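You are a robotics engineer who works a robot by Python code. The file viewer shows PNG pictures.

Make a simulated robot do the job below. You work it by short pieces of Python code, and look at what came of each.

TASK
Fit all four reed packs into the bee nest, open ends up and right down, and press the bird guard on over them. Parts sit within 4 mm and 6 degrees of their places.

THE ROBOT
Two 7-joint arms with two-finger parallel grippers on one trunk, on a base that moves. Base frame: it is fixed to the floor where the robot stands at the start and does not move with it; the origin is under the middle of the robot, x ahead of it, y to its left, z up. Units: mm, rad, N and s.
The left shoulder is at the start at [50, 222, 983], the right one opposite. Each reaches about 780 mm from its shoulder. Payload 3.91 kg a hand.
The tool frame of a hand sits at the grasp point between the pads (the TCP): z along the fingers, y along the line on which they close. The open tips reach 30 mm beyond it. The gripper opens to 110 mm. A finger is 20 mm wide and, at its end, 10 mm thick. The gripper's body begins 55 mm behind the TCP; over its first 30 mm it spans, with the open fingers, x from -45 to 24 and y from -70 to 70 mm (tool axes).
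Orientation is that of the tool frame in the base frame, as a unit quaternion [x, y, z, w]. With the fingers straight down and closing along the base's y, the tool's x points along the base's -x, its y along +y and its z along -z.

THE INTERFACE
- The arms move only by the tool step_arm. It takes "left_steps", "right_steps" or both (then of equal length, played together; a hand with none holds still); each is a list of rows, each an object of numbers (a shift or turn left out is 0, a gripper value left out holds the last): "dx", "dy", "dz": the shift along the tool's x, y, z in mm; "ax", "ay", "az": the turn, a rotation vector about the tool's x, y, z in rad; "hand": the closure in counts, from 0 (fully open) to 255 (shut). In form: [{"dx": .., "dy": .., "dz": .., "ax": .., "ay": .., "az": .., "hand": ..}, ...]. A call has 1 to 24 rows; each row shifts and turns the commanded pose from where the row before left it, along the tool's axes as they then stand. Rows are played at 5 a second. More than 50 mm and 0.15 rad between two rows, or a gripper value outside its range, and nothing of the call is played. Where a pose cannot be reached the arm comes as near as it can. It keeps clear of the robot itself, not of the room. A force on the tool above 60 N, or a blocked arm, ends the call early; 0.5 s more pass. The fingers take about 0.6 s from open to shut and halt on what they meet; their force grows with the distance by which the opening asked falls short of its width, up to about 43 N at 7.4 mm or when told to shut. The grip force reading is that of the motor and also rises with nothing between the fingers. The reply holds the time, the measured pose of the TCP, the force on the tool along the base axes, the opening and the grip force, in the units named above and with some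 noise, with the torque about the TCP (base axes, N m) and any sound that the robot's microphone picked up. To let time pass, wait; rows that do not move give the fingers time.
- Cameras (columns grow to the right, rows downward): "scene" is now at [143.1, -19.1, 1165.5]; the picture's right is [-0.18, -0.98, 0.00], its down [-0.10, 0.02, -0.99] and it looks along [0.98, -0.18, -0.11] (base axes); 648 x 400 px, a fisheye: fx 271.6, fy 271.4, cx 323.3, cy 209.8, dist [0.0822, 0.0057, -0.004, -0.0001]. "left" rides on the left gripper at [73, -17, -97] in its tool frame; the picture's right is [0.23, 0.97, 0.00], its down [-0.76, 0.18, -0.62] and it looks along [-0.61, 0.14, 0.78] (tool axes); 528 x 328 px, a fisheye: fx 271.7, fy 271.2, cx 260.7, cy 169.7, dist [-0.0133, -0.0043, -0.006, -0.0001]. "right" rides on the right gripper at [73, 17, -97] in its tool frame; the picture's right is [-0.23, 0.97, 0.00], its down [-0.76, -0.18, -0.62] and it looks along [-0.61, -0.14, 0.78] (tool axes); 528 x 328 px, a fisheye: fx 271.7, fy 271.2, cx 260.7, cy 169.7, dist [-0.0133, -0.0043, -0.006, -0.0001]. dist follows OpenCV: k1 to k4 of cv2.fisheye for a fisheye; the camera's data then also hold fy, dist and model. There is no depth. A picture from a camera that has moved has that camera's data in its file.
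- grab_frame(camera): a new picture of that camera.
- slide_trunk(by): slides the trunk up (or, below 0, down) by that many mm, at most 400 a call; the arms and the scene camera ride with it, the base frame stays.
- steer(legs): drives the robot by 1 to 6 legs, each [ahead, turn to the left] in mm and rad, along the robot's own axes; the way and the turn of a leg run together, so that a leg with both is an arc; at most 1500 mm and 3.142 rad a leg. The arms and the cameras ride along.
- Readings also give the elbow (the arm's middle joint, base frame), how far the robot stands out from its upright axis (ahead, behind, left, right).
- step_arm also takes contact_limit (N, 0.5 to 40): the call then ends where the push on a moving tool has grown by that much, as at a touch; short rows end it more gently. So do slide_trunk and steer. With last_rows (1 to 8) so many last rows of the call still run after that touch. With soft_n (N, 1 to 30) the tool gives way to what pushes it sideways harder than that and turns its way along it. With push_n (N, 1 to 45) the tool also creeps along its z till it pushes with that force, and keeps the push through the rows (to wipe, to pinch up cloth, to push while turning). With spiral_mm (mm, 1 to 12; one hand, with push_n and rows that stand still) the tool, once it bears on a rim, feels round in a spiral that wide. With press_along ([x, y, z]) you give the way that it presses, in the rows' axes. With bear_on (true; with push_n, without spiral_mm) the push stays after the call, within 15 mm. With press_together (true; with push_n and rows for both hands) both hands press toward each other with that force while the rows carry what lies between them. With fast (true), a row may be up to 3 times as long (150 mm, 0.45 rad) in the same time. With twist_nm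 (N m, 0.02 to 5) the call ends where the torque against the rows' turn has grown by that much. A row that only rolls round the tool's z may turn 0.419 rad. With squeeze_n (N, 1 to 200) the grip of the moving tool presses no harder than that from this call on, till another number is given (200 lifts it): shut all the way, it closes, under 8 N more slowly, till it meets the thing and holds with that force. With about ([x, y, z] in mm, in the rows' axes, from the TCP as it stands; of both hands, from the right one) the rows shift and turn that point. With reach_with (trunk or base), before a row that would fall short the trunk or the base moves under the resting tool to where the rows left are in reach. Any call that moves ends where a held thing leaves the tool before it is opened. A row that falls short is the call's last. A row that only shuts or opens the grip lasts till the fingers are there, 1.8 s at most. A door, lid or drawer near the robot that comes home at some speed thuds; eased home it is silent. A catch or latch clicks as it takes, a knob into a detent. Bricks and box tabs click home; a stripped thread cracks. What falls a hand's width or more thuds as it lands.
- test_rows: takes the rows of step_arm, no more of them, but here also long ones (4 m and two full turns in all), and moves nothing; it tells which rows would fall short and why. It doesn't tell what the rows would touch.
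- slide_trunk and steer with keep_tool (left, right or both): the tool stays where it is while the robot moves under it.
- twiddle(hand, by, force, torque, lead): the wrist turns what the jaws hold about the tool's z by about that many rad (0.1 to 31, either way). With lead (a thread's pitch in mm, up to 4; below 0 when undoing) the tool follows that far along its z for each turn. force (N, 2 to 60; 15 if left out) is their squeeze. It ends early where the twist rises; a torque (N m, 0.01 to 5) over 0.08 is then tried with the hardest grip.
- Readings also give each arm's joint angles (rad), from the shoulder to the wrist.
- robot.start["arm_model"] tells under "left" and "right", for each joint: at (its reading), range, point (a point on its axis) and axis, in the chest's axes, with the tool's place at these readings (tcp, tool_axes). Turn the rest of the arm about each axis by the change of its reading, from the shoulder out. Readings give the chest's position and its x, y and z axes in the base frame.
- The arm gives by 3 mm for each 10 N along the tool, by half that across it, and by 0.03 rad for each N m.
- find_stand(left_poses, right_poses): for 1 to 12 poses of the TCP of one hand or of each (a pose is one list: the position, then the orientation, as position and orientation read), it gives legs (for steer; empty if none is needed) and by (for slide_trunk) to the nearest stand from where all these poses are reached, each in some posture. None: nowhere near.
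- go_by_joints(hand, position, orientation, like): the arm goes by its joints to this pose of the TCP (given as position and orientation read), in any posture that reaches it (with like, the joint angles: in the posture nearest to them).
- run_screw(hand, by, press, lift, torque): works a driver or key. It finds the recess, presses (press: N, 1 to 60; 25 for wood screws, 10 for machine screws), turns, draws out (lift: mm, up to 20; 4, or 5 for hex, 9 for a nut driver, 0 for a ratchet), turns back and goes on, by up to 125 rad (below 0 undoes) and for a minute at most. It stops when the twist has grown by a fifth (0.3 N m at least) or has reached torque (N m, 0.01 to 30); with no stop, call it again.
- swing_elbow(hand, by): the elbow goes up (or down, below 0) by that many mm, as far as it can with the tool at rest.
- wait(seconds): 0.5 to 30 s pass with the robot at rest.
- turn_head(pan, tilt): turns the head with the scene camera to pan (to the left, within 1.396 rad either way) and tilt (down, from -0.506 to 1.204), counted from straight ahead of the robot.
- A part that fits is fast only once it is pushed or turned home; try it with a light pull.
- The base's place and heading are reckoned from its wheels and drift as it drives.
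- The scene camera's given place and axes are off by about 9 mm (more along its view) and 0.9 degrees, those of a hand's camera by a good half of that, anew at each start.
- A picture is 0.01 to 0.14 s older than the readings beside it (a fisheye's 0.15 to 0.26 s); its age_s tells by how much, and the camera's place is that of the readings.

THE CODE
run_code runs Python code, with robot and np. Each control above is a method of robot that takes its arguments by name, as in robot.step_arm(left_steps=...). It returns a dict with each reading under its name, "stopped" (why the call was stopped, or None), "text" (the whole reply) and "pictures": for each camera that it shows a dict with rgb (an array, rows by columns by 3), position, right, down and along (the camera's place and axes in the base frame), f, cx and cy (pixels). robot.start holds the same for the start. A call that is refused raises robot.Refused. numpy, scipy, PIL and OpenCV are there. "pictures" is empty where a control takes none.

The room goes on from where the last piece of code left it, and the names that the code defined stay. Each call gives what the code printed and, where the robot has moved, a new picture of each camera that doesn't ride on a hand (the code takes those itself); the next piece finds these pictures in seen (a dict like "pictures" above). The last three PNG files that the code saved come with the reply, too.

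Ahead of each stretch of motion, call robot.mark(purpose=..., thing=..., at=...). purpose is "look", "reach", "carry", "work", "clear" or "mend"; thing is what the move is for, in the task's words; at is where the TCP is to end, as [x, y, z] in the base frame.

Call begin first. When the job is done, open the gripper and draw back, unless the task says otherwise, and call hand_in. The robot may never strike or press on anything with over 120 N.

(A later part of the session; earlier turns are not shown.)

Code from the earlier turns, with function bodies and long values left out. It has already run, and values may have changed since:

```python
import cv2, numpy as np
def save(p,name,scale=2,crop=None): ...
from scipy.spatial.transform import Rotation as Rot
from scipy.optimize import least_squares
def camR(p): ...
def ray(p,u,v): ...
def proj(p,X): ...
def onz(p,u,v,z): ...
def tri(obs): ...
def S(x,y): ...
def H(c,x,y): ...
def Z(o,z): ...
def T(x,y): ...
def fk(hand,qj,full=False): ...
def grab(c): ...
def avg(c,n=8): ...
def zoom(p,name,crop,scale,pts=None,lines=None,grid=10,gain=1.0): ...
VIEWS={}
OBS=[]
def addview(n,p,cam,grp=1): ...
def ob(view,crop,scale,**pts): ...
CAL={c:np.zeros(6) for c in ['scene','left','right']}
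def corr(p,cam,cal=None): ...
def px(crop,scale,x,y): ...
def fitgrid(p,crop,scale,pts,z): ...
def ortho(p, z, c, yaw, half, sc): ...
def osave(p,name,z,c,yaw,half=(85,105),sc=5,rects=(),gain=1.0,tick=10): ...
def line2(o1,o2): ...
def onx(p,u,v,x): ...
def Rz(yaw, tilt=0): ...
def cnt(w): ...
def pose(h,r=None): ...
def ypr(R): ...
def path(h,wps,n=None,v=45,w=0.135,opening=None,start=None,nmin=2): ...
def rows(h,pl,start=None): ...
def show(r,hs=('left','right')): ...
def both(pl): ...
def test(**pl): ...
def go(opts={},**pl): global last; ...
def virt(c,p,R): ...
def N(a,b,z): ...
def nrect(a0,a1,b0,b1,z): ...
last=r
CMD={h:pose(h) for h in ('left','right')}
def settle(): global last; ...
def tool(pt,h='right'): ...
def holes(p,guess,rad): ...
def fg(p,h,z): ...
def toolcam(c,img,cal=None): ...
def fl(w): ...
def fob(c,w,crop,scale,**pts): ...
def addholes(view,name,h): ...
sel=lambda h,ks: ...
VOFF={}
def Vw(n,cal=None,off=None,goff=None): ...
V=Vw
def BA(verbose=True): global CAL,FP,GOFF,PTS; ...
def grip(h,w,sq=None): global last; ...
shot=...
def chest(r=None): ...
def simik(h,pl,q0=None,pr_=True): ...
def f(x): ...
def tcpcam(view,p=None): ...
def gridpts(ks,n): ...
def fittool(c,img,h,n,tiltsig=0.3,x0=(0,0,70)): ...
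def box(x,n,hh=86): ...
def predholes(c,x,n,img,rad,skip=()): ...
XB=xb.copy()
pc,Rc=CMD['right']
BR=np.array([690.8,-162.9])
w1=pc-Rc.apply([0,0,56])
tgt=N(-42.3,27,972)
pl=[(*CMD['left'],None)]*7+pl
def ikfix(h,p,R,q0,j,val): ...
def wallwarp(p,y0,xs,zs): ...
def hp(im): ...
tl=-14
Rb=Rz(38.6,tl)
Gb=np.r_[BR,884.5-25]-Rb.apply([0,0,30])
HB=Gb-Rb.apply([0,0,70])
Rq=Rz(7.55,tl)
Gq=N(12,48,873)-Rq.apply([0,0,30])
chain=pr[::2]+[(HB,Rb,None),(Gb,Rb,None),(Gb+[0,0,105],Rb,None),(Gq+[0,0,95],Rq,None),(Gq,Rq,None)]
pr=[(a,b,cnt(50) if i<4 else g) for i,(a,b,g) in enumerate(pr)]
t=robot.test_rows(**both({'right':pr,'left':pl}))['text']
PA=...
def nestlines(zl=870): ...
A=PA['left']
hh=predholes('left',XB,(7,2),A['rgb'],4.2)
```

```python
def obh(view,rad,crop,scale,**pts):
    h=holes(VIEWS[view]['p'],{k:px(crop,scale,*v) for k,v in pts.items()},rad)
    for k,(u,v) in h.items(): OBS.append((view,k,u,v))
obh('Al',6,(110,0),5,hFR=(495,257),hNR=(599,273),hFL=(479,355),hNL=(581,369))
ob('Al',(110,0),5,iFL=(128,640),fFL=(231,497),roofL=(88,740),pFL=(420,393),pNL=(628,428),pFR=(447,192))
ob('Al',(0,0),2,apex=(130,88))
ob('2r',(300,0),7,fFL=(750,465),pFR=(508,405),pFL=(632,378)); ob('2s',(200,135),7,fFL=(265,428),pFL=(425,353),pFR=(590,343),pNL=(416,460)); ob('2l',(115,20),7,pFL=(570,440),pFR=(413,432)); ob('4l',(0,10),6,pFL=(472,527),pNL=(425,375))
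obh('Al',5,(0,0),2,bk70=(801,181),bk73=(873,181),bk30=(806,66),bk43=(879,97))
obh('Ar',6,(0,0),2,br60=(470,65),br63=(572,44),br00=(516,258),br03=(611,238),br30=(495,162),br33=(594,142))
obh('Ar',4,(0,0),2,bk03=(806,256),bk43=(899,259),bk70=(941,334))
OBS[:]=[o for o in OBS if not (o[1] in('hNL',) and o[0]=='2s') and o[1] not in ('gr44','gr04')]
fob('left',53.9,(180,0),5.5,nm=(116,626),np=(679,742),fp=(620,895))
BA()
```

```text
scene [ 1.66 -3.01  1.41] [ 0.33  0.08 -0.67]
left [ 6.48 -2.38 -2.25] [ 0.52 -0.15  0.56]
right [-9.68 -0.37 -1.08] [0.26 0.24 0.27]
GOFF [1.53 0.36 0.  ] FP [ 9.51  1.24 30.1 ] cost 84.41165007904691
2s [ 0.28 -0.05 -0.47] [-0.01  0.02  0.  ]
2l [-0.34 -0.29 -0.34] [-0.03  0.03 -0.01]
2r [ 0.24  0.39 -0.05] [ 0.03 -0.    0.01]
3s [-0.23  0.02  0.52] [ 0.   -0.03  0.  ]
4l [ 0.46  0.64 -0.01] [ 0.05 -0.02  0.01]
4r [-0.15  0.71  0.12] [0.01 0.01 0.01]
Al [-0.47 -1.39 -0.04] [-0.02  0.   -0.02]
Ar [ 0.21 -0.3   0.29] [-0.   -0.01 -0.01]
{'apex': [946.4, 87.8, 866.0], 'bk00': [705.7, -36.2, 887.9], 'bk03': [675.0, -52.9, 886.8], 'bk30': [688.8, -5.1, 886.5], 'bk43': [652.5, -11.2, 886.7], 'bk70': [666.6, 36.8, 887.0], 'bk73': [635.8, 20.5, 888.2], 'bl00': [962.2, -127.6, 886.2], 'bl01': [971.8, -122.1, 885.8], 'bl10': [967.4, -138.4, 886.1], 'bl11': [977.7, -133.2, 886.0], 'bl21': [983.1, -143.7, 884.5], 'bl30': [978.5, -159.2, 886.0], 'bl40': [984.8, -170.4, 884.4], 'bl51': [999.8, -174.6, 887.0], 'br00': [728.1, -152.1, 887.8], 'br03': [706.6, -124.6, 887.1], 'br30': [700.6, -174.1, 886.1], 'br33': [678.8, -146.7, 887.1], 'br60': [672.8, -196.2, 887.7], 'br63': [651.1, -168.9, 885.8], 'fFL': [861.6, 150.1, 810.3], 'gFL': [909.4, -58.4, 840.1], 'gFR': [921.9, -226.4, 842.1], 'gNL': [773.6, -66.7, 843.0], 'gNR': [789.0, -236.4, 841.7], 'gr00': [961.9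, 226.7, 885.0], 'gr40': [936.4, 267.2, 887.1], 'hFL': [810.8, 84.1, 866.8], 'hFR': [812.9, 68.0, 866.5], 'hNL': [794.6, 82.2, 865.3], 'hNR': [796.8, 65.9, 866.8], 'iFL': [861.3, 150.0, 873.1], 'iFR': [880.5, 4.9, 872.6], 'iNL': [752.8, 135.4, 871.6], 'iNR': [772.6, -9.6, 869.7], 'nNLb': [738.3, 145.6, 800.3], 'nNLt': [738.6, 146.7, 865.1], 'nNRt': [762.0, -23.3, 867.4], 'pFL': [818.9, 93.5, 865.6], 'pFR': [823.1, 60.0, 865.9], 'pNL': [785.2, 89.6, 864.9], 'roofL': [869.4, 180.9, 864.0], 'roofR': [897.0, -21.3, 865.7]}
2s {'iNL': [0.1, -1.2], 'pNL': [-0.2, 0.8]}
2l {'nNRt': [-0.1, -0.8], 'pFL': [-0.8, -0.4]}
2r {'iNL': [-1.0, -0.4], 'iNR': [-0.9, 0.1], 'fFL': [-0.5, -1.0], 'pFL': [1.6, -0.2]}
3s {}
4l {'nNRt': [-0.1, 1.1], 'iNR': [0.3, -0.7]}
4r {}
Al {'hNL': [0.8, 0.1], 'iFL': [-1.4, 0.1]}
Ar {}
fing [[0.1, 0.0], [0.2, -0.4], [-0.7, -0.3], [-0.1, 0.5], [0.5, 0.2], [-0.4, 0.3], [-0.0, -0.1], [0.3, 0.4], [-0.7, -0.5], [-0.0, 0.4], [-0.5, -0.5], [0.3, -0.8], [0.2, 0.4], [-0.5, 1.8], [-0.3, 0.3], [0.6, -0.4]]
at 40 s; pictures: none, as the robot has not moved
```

```python
NC=np.mean([PTS[k][:2] for k in ('iFL','iFR','iNL','iNR')],0); NY=np.radians(7.5); print(NC)
def toN(X):
    X=np.asarray(X,float); d=X[...,:2]-NC; c_,s_=np.cos(NY),np.sin(NY)
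    return np.stack([d[...,0]*c_+d[...,1]*s_,-d[...,0]*s_+d[...,1]*c_,X[...,2]],-1)
for k in PTS:
    if k[0] in 'hifpna' or k[:4]=='roof': print(k,toN(PTS[k]))
pt,Rt=tcpcam('Al'); print('tcp',toN(pt),ypr(Rt),'reading',toN(pose('left')[0]))
xb=fittool('left',A['rgb'],hh,(7,2),0.5,(0,0,2))
for L in box(xb,(7,2))[:2]: print(toN(pt+Rt.apply(L[:4])).round(1).tolist())
osave(V('Al'),'l.png',866,NC,NY,half=(75,95),sc=6,gain=1.4,rects=[(-54,54,-72,72),(-30,6,-12,24)])
Lb=[pt+Rt.apply(L) for L in box(xb,(7,2),86.5)]
zoom(V('Al'),'l2.png',(170,0,330,160),6.5,gain=1.4,grid=20,lines=Lb+[nrect(-54,54,-72,72,872),nrect(-30,6,-12,24,866)])
zoom(V('As'),'s.png',(220,190,350,305),8,lines=[nrect(-54,54,-72,72,872)]+Lb,gain=1.1)
```

```text
[816.79  70.16]
apex [130.83   0.61 865.96]
fFL [ 54.83  73.4  810.33]
hFL [ -4.08  14.6  866.84]
hFR [ -4.1   -1.61 866.52]
hNL [-20.44  14.83 865.31]
hNR [-20.35  -1.57 866.85]
iFL [ 54.54  73.35 873.12]
iFR [ 54.69 -73.03 872.63]
iNL [-54.96  73.01 871.61]
iNR [-54.27 -73.33 869.7 ]
nNLb [-68.    85.04 800.29]
nNLt [-67.54  86.1  865.15]
nNRt [-66.54 -85.53 867.45]
pFL [  5.1   22.85 865.63]
pFR [  4.89 -10.93 865.88]
pNL [-28.8  23.4 864.9]
roofL [ 66.58 102.9  863.98]
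roofR [  67.56 -101.17  865.65]
tcp [-42.23  24.03 973.17] (97.13, array([-0.19, -0.22])) reading [-42.27  25.08 974.  ]
in tool [0.34 0.12 1.27] [ 0.05 -0.53  0.06] rms px 0.690812447788233
[[-53.9, -17.5, 971.7], [-31.4, -17.6, 971.6], [-30.8, 64.9, 972.1], [-53.3, 65.0, 972.2]]
[[-54.1, -17.0, 885.7], [-31.6, -17.1, 885.6], [-31.0, 65.4, 886.1], [-53.5, 65.5, 886.2]]
at 40 s; pictures: l.png, l2.png, s.png
```

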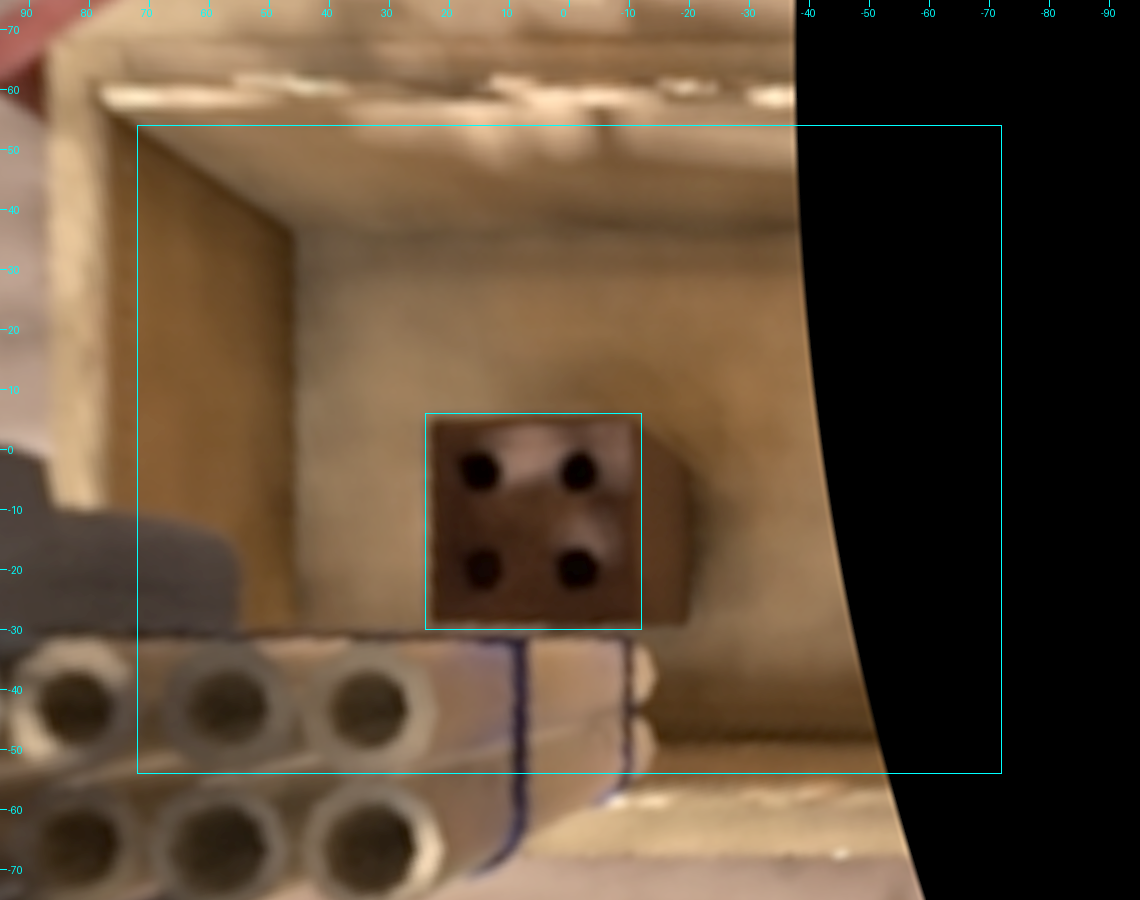

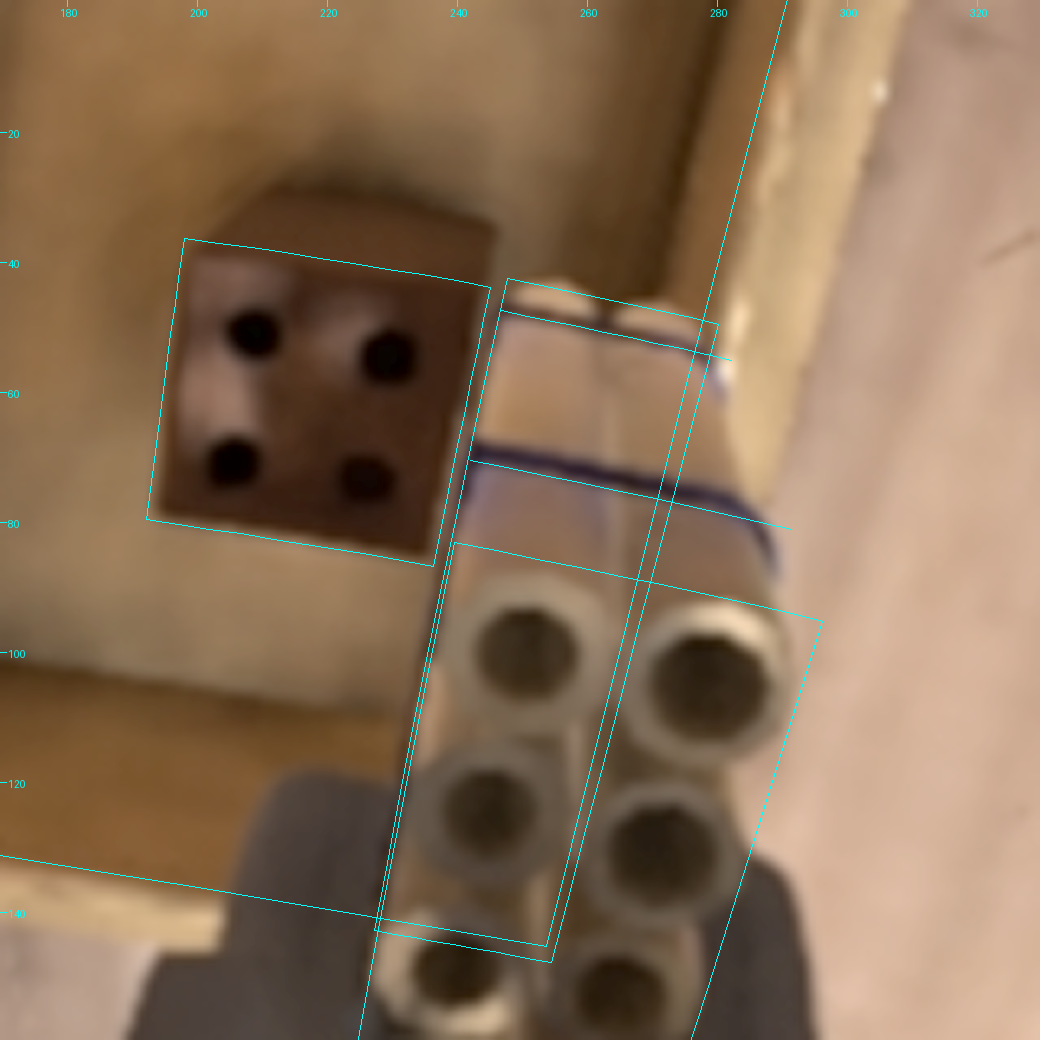

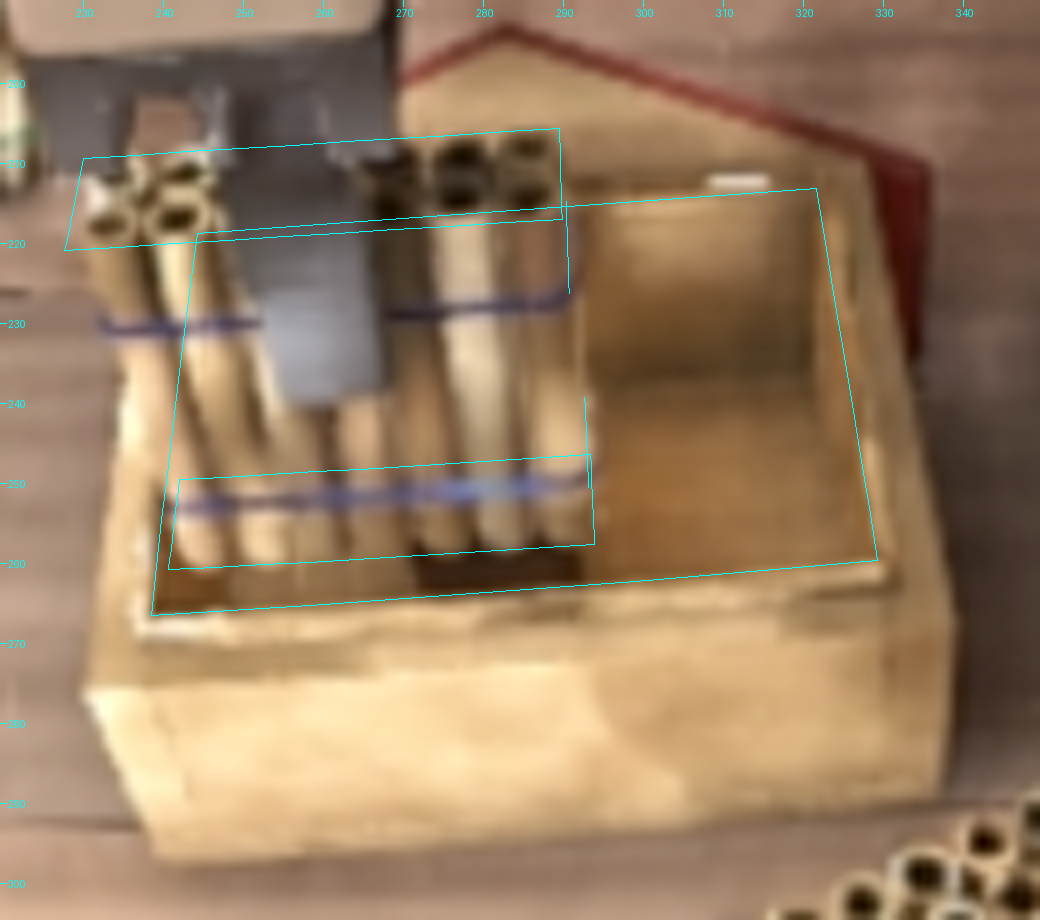

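```python
def dN(a,b,z): return N(a,b,z)-N(0,0,0)
pc,Rc=CMD['left']; Rn=Rot.from_euler('z',0.35,degrees=True)*Rc
tgt=pc+dN(0.6,6.3,-68.5)
robot.mark(purpose='carry',thing='thin reed pack',at=tgt.round(1).tolist())
pl=path('left',[(pc+dN(0.6,3.3,-9),Rn),(pc+dN(0.6,3.6,-24),Rn),(tgt,Rn)],v=5.5)
print(len(pl))
go({'contact_limit':6},left=pl); show(settle(),('left',)); print(last['left_mean force'])
PB=shot('B',('left','scene'),6)
save(PB['left'],'l.png',2); zoom(V('Bs'),'s.png',(220,190,350,305),8,lines=[nrect(-54.7,54.7,-73,73,872)],gain=1.1)
```

```text
14
left [769.1  95.9 903.5] (97.79, array([ 0.01, -0.16])) err [-2.79 -0.13  0.  ] [-0.16 -0.01 -0.11] F [-0.2, -1.0, 2.1] T [-0.05, 0.05, 0.0] open 22.5 42.7 elbow [669.4, 331.5, 1233.0] q [ 2.11  0.41 -2.22  1.92 -1.19  1.05 -0.2 ]
t 43.3 stopped None chest [377.0, 1.5, 1099.5] out [452.0, 293.0, 394.0, 444.0] {}
left [769.2  96.1 903.5] (97.87, array([-0.15, -0.17])) err [-2.69  0.07  0.  ] [-0.17  0.15 -0.03] F [0.4, 1.0, -0.2] T [0.02, -0.03, 0.0] open 22.5 43.0 elbow [669.4, 331.5, 1233.0] q [ 2.11  0.41 -2.22  1.92 -1.19  1.05 -0.2 ]
t 43.8 stopped None chest [377.0, 1.5, 1099.5] out [453.0, 293.0, 394.0, 444.0] {}
[0.5, 0.3, 0.66]
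at 44 s; pictures: scene, l.png, s.png
```

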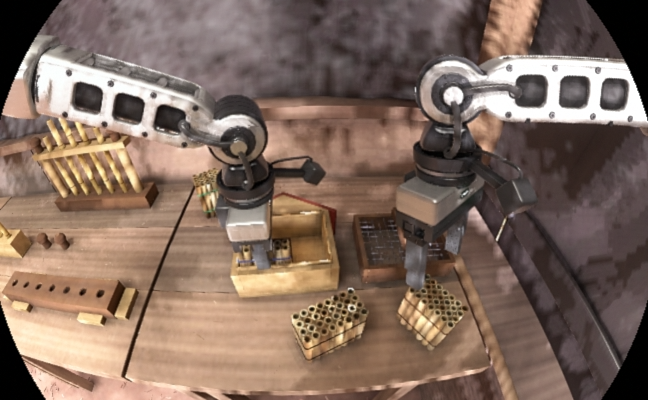

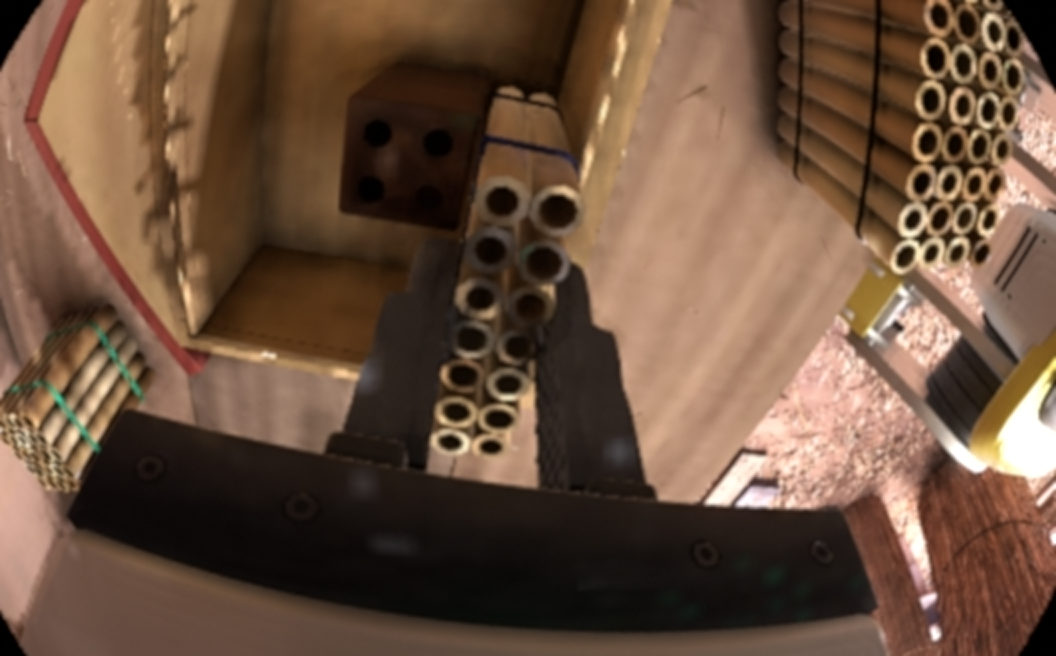

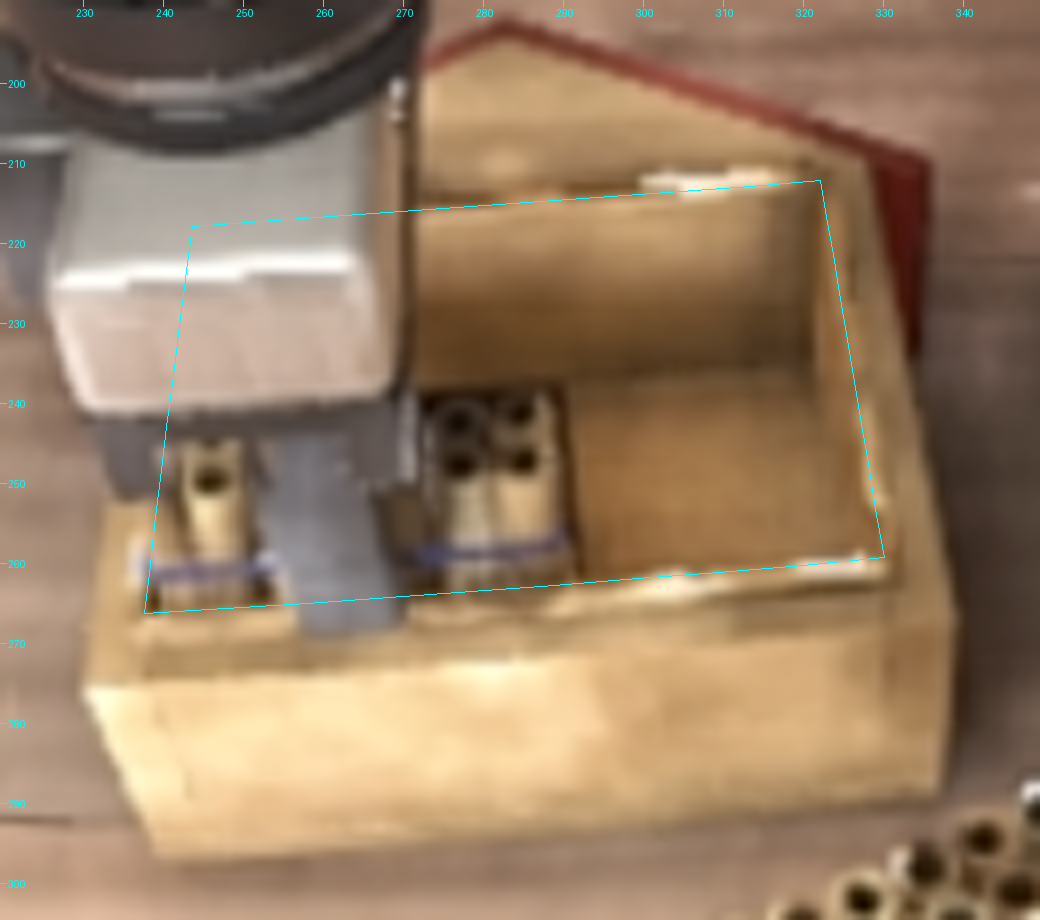

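```python
def locate(view,obs,st=3.0,sr=0.002):
    VOFF[view]=np.zeros(6); X=np.array([PTS[k] for k in obs]); uv=np.array(list(obs.values()))
    s=least_squares(lambda o:np.r_[((proj(Vw(view,None,o),X)-uv)/.5).ravel(),o[:3]/st,o[3:]/sr],np.zeros(6),loss='soft_l1',f_scale=2,x_scale='jac')
    VOFF[view]=s.x; print('view offset',s.x[:3],np.degrees(s.x[3:]),'res',dict(zip(obs,(proj(V(view),X)-uv).round(1).tolist())))
o=holes(PB['left'],{k:px((0,0),2,*v) for k,v in dict(hFR=(377,133),hNR=(438,143),hFL=(370,188)).items()},9)
o.update({k:px((0,0),2,*v) for k,v in dict(apex=(25,120),pFL=(339,211),fFL=(262,248),iFL=(195,338)).items()})
locate('Bl',o)
pt,Rt=tcpcam('Bl'); print('tcp',toN(pt),ypr(Rt),'reading',toN(pose('left')[0]),'cmd',toN(CMD['left'][0]))
hh=predholes('left',XB,(7,2),PB['left']['rgb'],4.2); xb=fittool('left',PB['left']['rgb'],hh,(7,2),0.5,(0,0,2))
for L in box(xb,(7,2))[:2]: print(toN(pt+Rt.apply(L[:4])).round(1).tolist())
Lb=[pt+Rt.apply(L) for L in box(xb,(7,2),86.5)]
zoom(V('Bl'),'l.png',(80,0,340,200),4,gain=1.6,grid=20,lines=[nrect(-54.7,54.7,-73,73,872),nrect(-29,5,-11,23,866),nrect(-54.7,54.7,-73,73,810)])
```

```text
view offset [-0.84 -0.37 -0.86] [-0.06 -0.05 -0.17] res {'hFR': [0.3, 0.3], 'hNR': [0.3, 0.4], 'hFL': [0.4, 0.5], 'apex': [-0.2, 0.2], 'pFL': [-0.5, -0.3], 'fFL': [-1.1, -0.6], 'iFL': [-0.1, -0.9]}
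tcp [-42.86  31.45 903.79] (97.58, array([-0.07, -0.23])) reading [-43.79  31.93 903.5 ] cmd [-41.13  31.52 903.5 ]
in tool [0.36 0.09 1.14] [ 0.01 -0.45  0.02] rms px 0.7061093439813119
[[-54.2, -10.2, 902.5], [-31.7, -10.2, 902.5], [-31.7, 72.3, 902.8], [-54.2, 72.3, 902.8]]
[[-54.3, -9.8, 816.5], [-31.8, -9.8, 816.5], [-31.9, 72.7, 816.8], [-54.4, 72.7, 816.8]]
at 44 s; pictures: l.png
```

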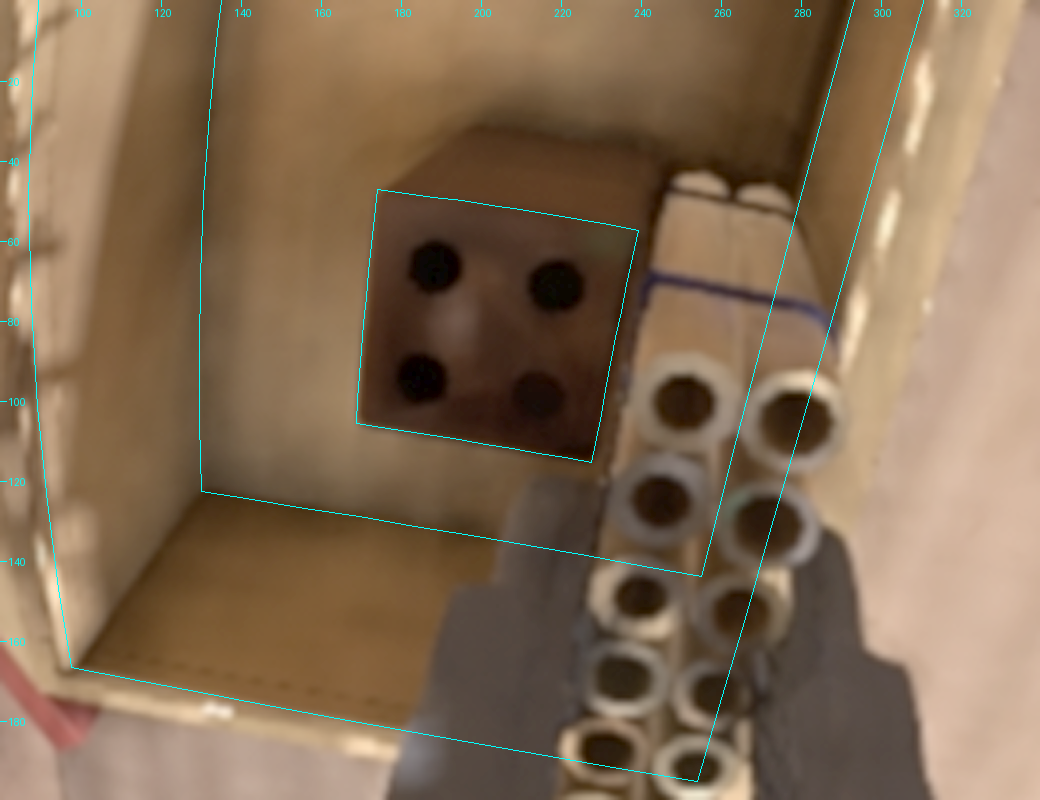

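```python
robot.mark(purpose='clear',thing='thin reed pack',at=CMD['left'][0].round(1).tolist())
grip('left',34); print(last['text'][-200:])
settle(); A=avg('left',4); save(A,'l.png',2)
x=xb.copy(); x[2]+=6.5; x[0]=xb[0]
hh=predholes('left',x,(7,2),A['rgb'],4.2); x2=fittool('left',A['rgb'],hh,(7,2),0.5,(0,0,8))
for L in box(x2,(7,2))[:1]: print(toN(pt+Rt.apply(L[:4])).round(1).tolist())
```

```text
left [769.2  96.1 903.5] (97.79, array([ 0.01, -0.16])) err [-2.69  0.07  0.  ] [-0.16 -0.01 -0.11] F [0.1, 0.2, -0.4] T [0.03, -0.02, 0.0] open 34.4 0.1 elbow [669.4, 331.5, 1233.0] q [ 2.11  0.41 -2.22  1.92 -1.19  1.05 -0.2 ]
t 44.3 stopped None chest [377.0, 1.5, 1099.5] out [453.0, 293.0, 394.0, 444.0] {}
: [375.3, 7.0, 0.009]
stands out: [453.0, 293.0, 394.0, 444.0]
chest position: [377.0, 1.5, 1099.5]
chest axes: [[1.0, 0.008, 0.0], [-0.008, 1.0, 0.0], [0.0, 0.0, 1.0]]
head pan, tilt: [-0.002, 0.749]
in tool [ 0.58 -0.    6.89] [ 0.04 -0.3   0.24] rms px 0.5031050086718619
[[-54.2, -10.4, 896.9], [-31.7, -10.4, 896.8], [-31.5, 72.1, 896.9], [-54.0, 72.1, 897.0]]
at 45 s; pictures: scene, l.png
```

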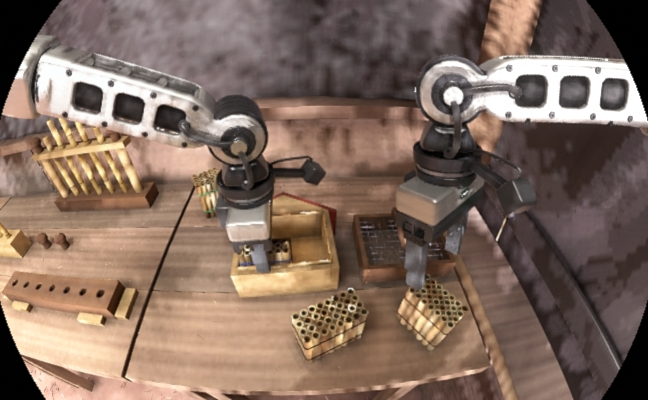

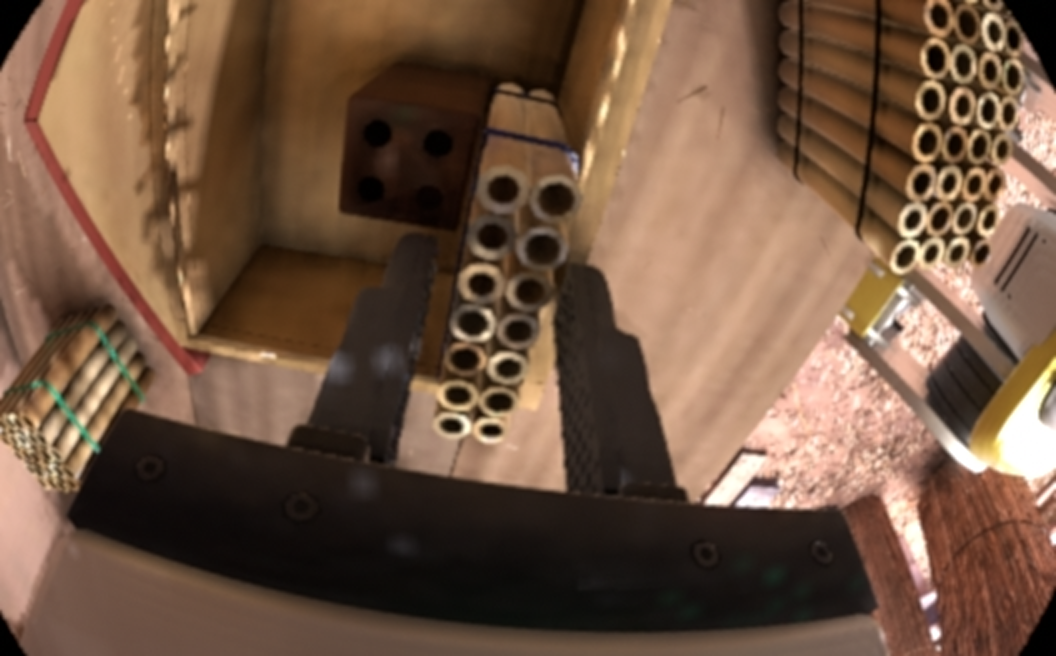

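```python
ZT=886.8
def allholes(view,c,n,z,rad=4.2,skip=()):
    """c: centre and the two grid vectors in the base frame"""
    p=V(view); ks=[(i,j) for i in range(n[0]) for j in range(n[1]) if (i,j) not in skip]
    X=np.array([np.r_[c[0]+c[1]*(i-(n[0]-1)/2)+c[2]*(j-(n[1]-1)/2),z] for i,j in ks]); uv=proj(p,X)
    rr={k:rad*271/np.linalg.norm(X[i]-p['position']) for i,k in enumerate(ks)}
    return holes(p,dict(zip(ks,uv)),lambda k:rr[k])
c0=np.array([(PTS['br00']+PTS['br63']+PTS['br03']+PTS['br60'])[:2]/4,(PTS['br60']-PTS['br00'])[:2]/6,(PTS['br03']-PTS['br00'])[:2]/3])
hbr=allholes('Ar',c0,(7,4),ZT); cbr=fg(V('Ar'),hbr,ZT)
pt,Rt=tcpcam('Ar'); print(pt,ypr(Rt),CMD['right'][0],ypr(CMD['right'][1]))
yb=np.degrees(np.arctan2(-cbr[1,1],-cbr[1,0])); print(yb)
Rwant=Rz(yb,tl); Rb=Rwant*Rt.inv()*CMD['right'][1]
Gb=np.r_[cbr[0],ZT-26.5]-Rwant.apply([0,0,30])+(CMD['right'][0]-pt)
pr=path('right',[(Gb-Rb.apply([0,0,40]),Rb),(Gb,Rb)],v=16)
pc,Rc=CMD['left']; WL=np.array([825,335,1010.])
pl=path('left',[(pc+[0,0,45],Rc),([785,190,995],Rz(72)),(WL,Rz(31.5))],v=40,opening=86)
pl=[(a,b,None if i<3 else g) for i,(a,b,g) in enumerate(pl)]
pr=[(*CMD['right'],None)]*(len(pl)-len(pr))+pr
print(len(pl)); test(right=pr,left=pl)
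robot.mark(purpose='reach',thing='brown reed pack',at=Gb.round(1).tolist())
go(right=pr,left=pl)
save(avg('right',3),'r.png',2)
```

```text
centre [ 689.72 -160.42] pitch [11.8  11.62] size [82.62 46.47] ang -141.5 128.4 res 0.21
[ 718.9  -140.39  964.52] (38.93, array([-10.97,  -8.49])) [ 717.71 -140.81  964.53] (38.6, array([-10.83,  -8.65]))
38.519957247361155
11
every row is in reach
right [ 698.2 -156.9  889.4] (38.23, array([-10.91,  -8.47])) err [ 4.   -0.59 -0.02] [ 0.32  0.2  -0.05] F [0.4, 0.4, 0.4] T [0.0, 0.0, 0.0] open 76.0 0.0 elbow [663.6, -383.0, 1188.7] q [ 1.97  0.65 -2.12  2.13 -1.28  1.35 -2.49]
left [ 824.   335.7 1012.6] (31.1, array([-0.05, -0.25])) err [-1.   0.7  2.6] [-0.25  0.05 -0.4 ] F [0.6, 0.0, -0.5] T [0.01, -0.02, 0.02] open 85.9 0.1 elbow [569.4, 466.9, 1197.7] q [ 2.21  1.01 -2.1   1.65 -1.24  1.57 -2.06]
t 47.5 stopped None chest [376.9, 2.3, 1100.0] out [500.0, 293.0, 535.0, 458.0] {}
at 47 s; pictures: scene, r.png
```

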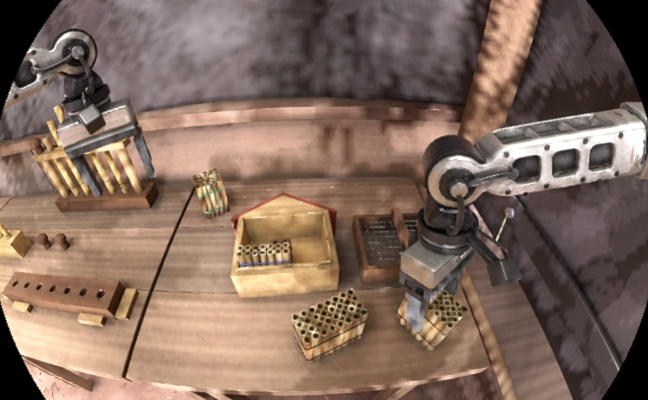

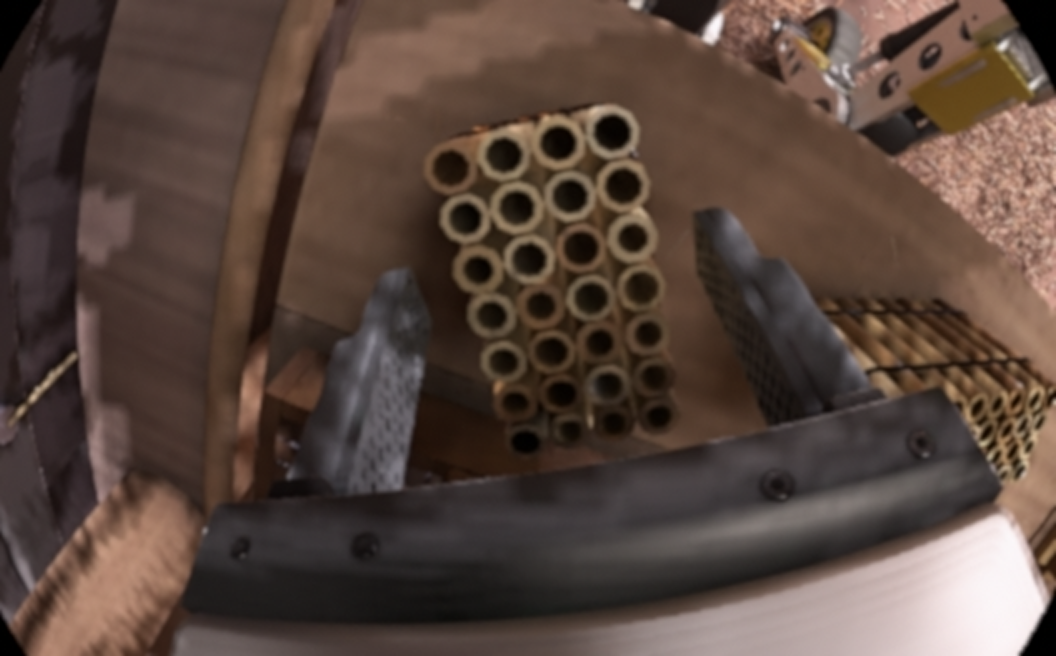

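```python
def inhand(c,img,n,x0,rad=4.2,tiltsig=0.3,skip=(),it=2):
    tc=toolcam(c,img,CAL); x=np.array(x0,float); R0=Rot.from_rotvec(x[3:])
    for _ in range(it):
        h=predholes(c,x,n,img,rad,skip); G_=gridpts(list(h),n); uv=np.array(list(h.values()))
        def f(x): return np.r_[((proj(tc,Rot.from_rotvec(x[3:]).apply(G_)+x[:3])-uv)/0.7).ravel(),np.degrees((R0.inv()*Rot.from_rotvec(x[3:])).as_rotvec()[:2])/tiltsig]
        s=least_squares(f,x,loss='soft_l1',x_scale='jac'); x=s.x
    print('in tool',x[:3],np.degrees(x[3:]),'rms px',round(np.sqrt(np.mean(s.fun[:-2]**2))*.7,2)); return x
def expect(h,centre,yaw,pt,Rt):
    return np.r_[Rt.inv().apply(np.array(centre)-pt),(Rt.inv()*Rz(yaw)).as_rotvec()]
grip('right',0,40); settle(); PC=shot('C',('right',),5)
pt,Rt=tcpcam('Cr'); x0=expect('right',np.r_[cbr[0],ZT],yb,pt,Rt); print(x0[:3],np.degrees(x0[3:]))
XR=inhand('right',PC['right']['rgb'],(7,4),x0)
zoom(toolcam('right',PC['right']['rgb'],CAL),'r.png',(160,20,400,250),4,lines=box(XR,(7,4)),gain=1.3,grid=20)
def want(x,centre,yaw):
    """tool pose that puts the held pack's top centre and yaw there"""
    R=Rz(yaw)*Rot.from_rotvec(x[3:]).inv(); return np.array(centre)-R.apply(x[:3]),R
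Tq,Rq=want(XR,N(14.5,47,896.8+12+86.5),7.5); print(Tq,ypr(Rq))
pc,Rc=CMD['right']
pr=path('right',[(pc-Rc.apply([0,0,70]),Rc),([745,-105,992],Rz(30,tl)),(Tq+dN(5,-70,2),Rz(12,tl)),(Tq,Rq)],v=32)
print(len(pr)); simik('right',pr); test(right=pr+[(Tq-[0,0,92],Rq,None)])
```

```text
right [ 698.3 -156.8  889.3] (38.23, array([-10.8 ,  -8.44])) err [ 4.1  -0.49 -0.12] [ 0.36  0.09 -0.04] F [-0.4, -1.0, -0.3] T [0.02, -0.01, -0.03] open 46.5 43.5 elbow [663.6, -383.0, 1188.7] q [ 1.97  0.65 -2.12  2.13 -1.28  1.35 -2.49]
t 48.4 stopped None chest [376.9, 2.3, 1100.0] out [500.0, 293.0, 535.0, 458.0] {}
[7.15 3.69 4.23] [  0.13 -13.89  -0.19]
in tool [ 6.35 -0.1   3.3 ] [  0.08 -13.83  -0.06] rms px 0.39
[831.91 119.65 996.98] (7.45, array([-13.59,  -1.7 ]))
14
[ 695. -156.  906.] [ 2.01  0.66 -2.1   2.14 -1.24  1.38 -2.48] elb [ 658. -385. 1195.] wr [ 730. -127. 1090.] cam [ 657. -185. 1017.] 
[ 700. -152.  935.] [ 2.06  0.65 -2.05  2.12 -1.17  1.44 -2.51] elb [ 652. -385. 1208.] wr [ 735. -123. 1119.] cam [ 662. -181. 1046.] 
[ 708. -145.  959.] [ 2.1   0.63 -2.01  2.07 -1.1   1.49 -2.53] elb [ 651. -379. 1218.] wr [ 744. -116. 1144.] cam [ 670. -174. 1071.] 
[ 724. -128.  980.] [ 2.11  0.57 -1.98  1.96 -1.03  1.52 -2.5 ] elb [ 657. -364. 1227.] wr [ 762. -102. 1164.] cam [ 685. -155. 1092.] 
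[ 744. -106.  992.] [ 2.1   0.49 -1.96  1.83 -0.99  1.54 -2.48] elb [ 667. -341. 1231.] wr [ 784.  -83. 1176.] cam [ 703. -130. 1104.] 
[764. -83. 994.] [ 2.08  0.4  -1.95  1.71 -0.97  1.55 -2.46] elb [ 679. -317. 1230.] wr [ 805.  -63. 1179.] cam [ 721. -105. 1106.] 
[786. -59. 996.] [ 2.05  0.31 -1.95  1.56 -0.95  1.56 -2.45] elb [ 689. -290. 1227.] wr [ 827.  -41. 1180.] cam [ 742.  -79. 1108.] 
[807. -34. 997.] [ 2.02  0.2  -1.94  1.39 -0.93  1.59 -2.45] elb [ 698. -259. 1221.] wr [ 850.  -17. 1182.] cam [ 763.  -51. 1109.] 
[826.  -7. 998.] [ 1.99  0.1  -1.94  1.22 -0.91  1.62 -2.45] elb [ 705. -227. 1213.] wr [ 870.    7. 1183.] cam [ 781.  -22. 1110.] 
[840.  21. 999.] [ 1.95 -0.02 -1.94  1.04 -0.89  1.65 -2.44] elb [ 707. -194. 1204.] wr [ 885.   33. 1183.] cam [ 795.    8. 1111.] 
[846.  49. 999.] [ 1.93 -0.12 -1.94  0.89 -0.88  1.68 -2.42] elb [ 706. -163. 1195.] wr [ 891.   58. 1183.] cam [ 800.   39. 1111.] 
[844.  78. 999.] [ 1.9  -0.22 -1.94  0.76 -0.87  1.7  -2.39] elb [ 701. -133. 1187.] wr [ 889.   86. 1183.] cam [ 797.   69. 1110.] 
[837. 105. 998.] [ 1.89 -0.32 -1.93  0.65 -0.86  1.72 -2.36] elb [ 693. -107. 1179.] wr [ 882.  112. 1182.] cam [ 790.   98. 1109.] 
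[832. 120. 997.] [ 1.88 -0.37 -1.93  0.6  -0.85  1.73 -2.34] elb [ 688.  -93. 1175.] wr [ 877.  125. 1181.] cam [ 785.  113. 1109.] [2]
every row is in reach
at 49 s; pictures: scene, r.png
```

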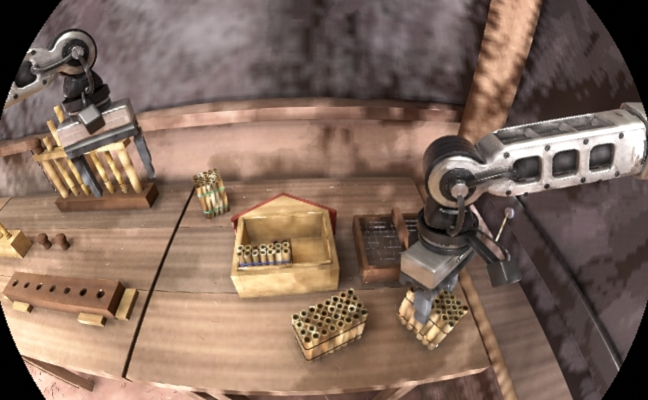

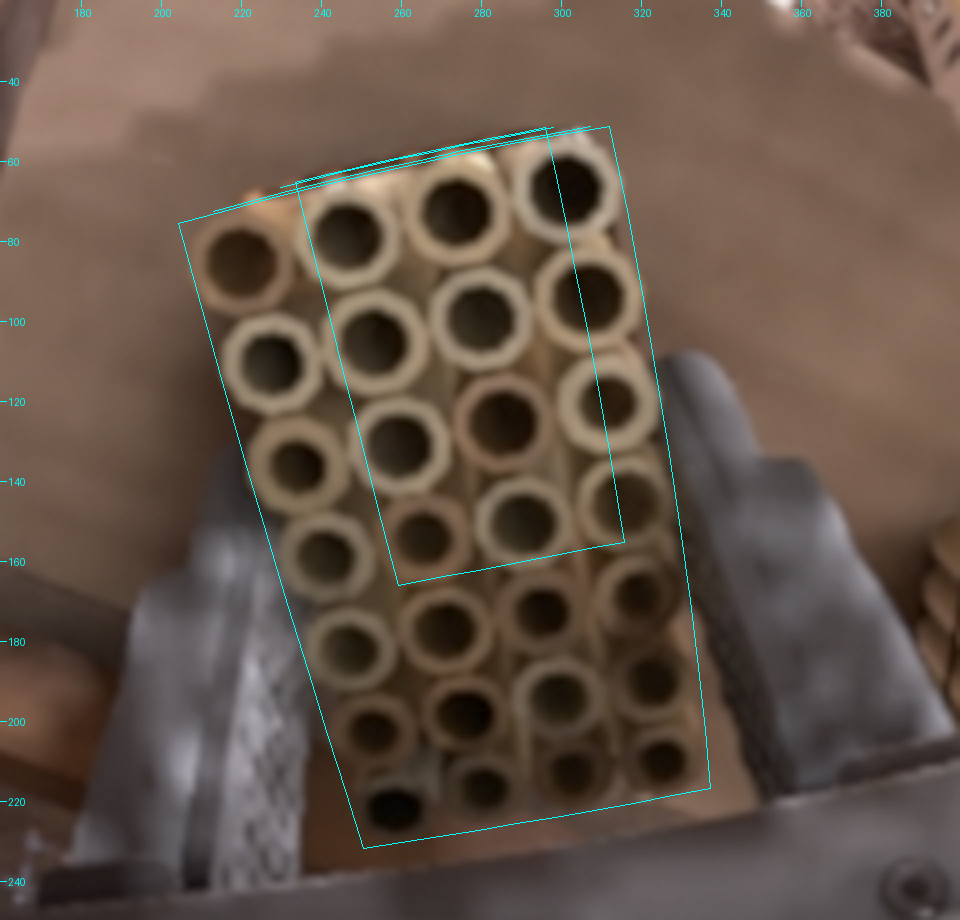

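```python
Tq,Rq=want(XR,N(11.8,48,896.8+8+86.5),7.5)
pr=path('right',[(pc-Rc.apply([0,0,72]),Rc),([742,-108,994],Rz(30,tl)),(Tq+dN(-2,-62,6),Rz(12,tl)),(Tq,Rq)],v=30)
robot.mark(purpose='carry',thing='brown reed pack',at=Tq.round(1).tolist())
go(right=pr); show(settle(),('right',))
PD=shot('D')
save(PD['right'],'r.png',2); save(PD['scene'],'s.png',2); save(PD['left'],'l.png',2)
```

```text
right [832.6 121.6 995. ] (7.3, array([-13.58,  -1.55])) err [3.49 1.31 2.02] [ 0.11 -0.02 -0.18] F [0.4, -0.2, -0.9] T [0.02, 0.0, 0.01] open 46.5 42.2 elbow [688.4, -91.9, 1169.9] q [ 1.86 -0.38 -1.91  0.58 -0.88  1.73 -2.34]
t 52.3 stopped None chest [376.9, 2.3, 1100.0] out [555.0, 293.0, 534.0, 293.0] {}
right [832.7 121.5 994.9] (7.55, array([-13.69,  -1.47])) err [3.59 1.21 1.92] [0.25 0.11 0.03] F [-0.4, -0.4, -0.7] T [0.02, 0.03, 0.04] open 46.5 43.3 elbow [688.5, -94.1, 1172.2] q [ 1.86 -0.38 -1.9   0.59 -0.88  1.73 -2.34]
t 52.8 stopped None chest [377.0, 2.3, 1100.0] out [555.0, 293.0, 534.0, 293.0] {}
at 53 s; pictures: scene, r.png, s.png, l.png
```

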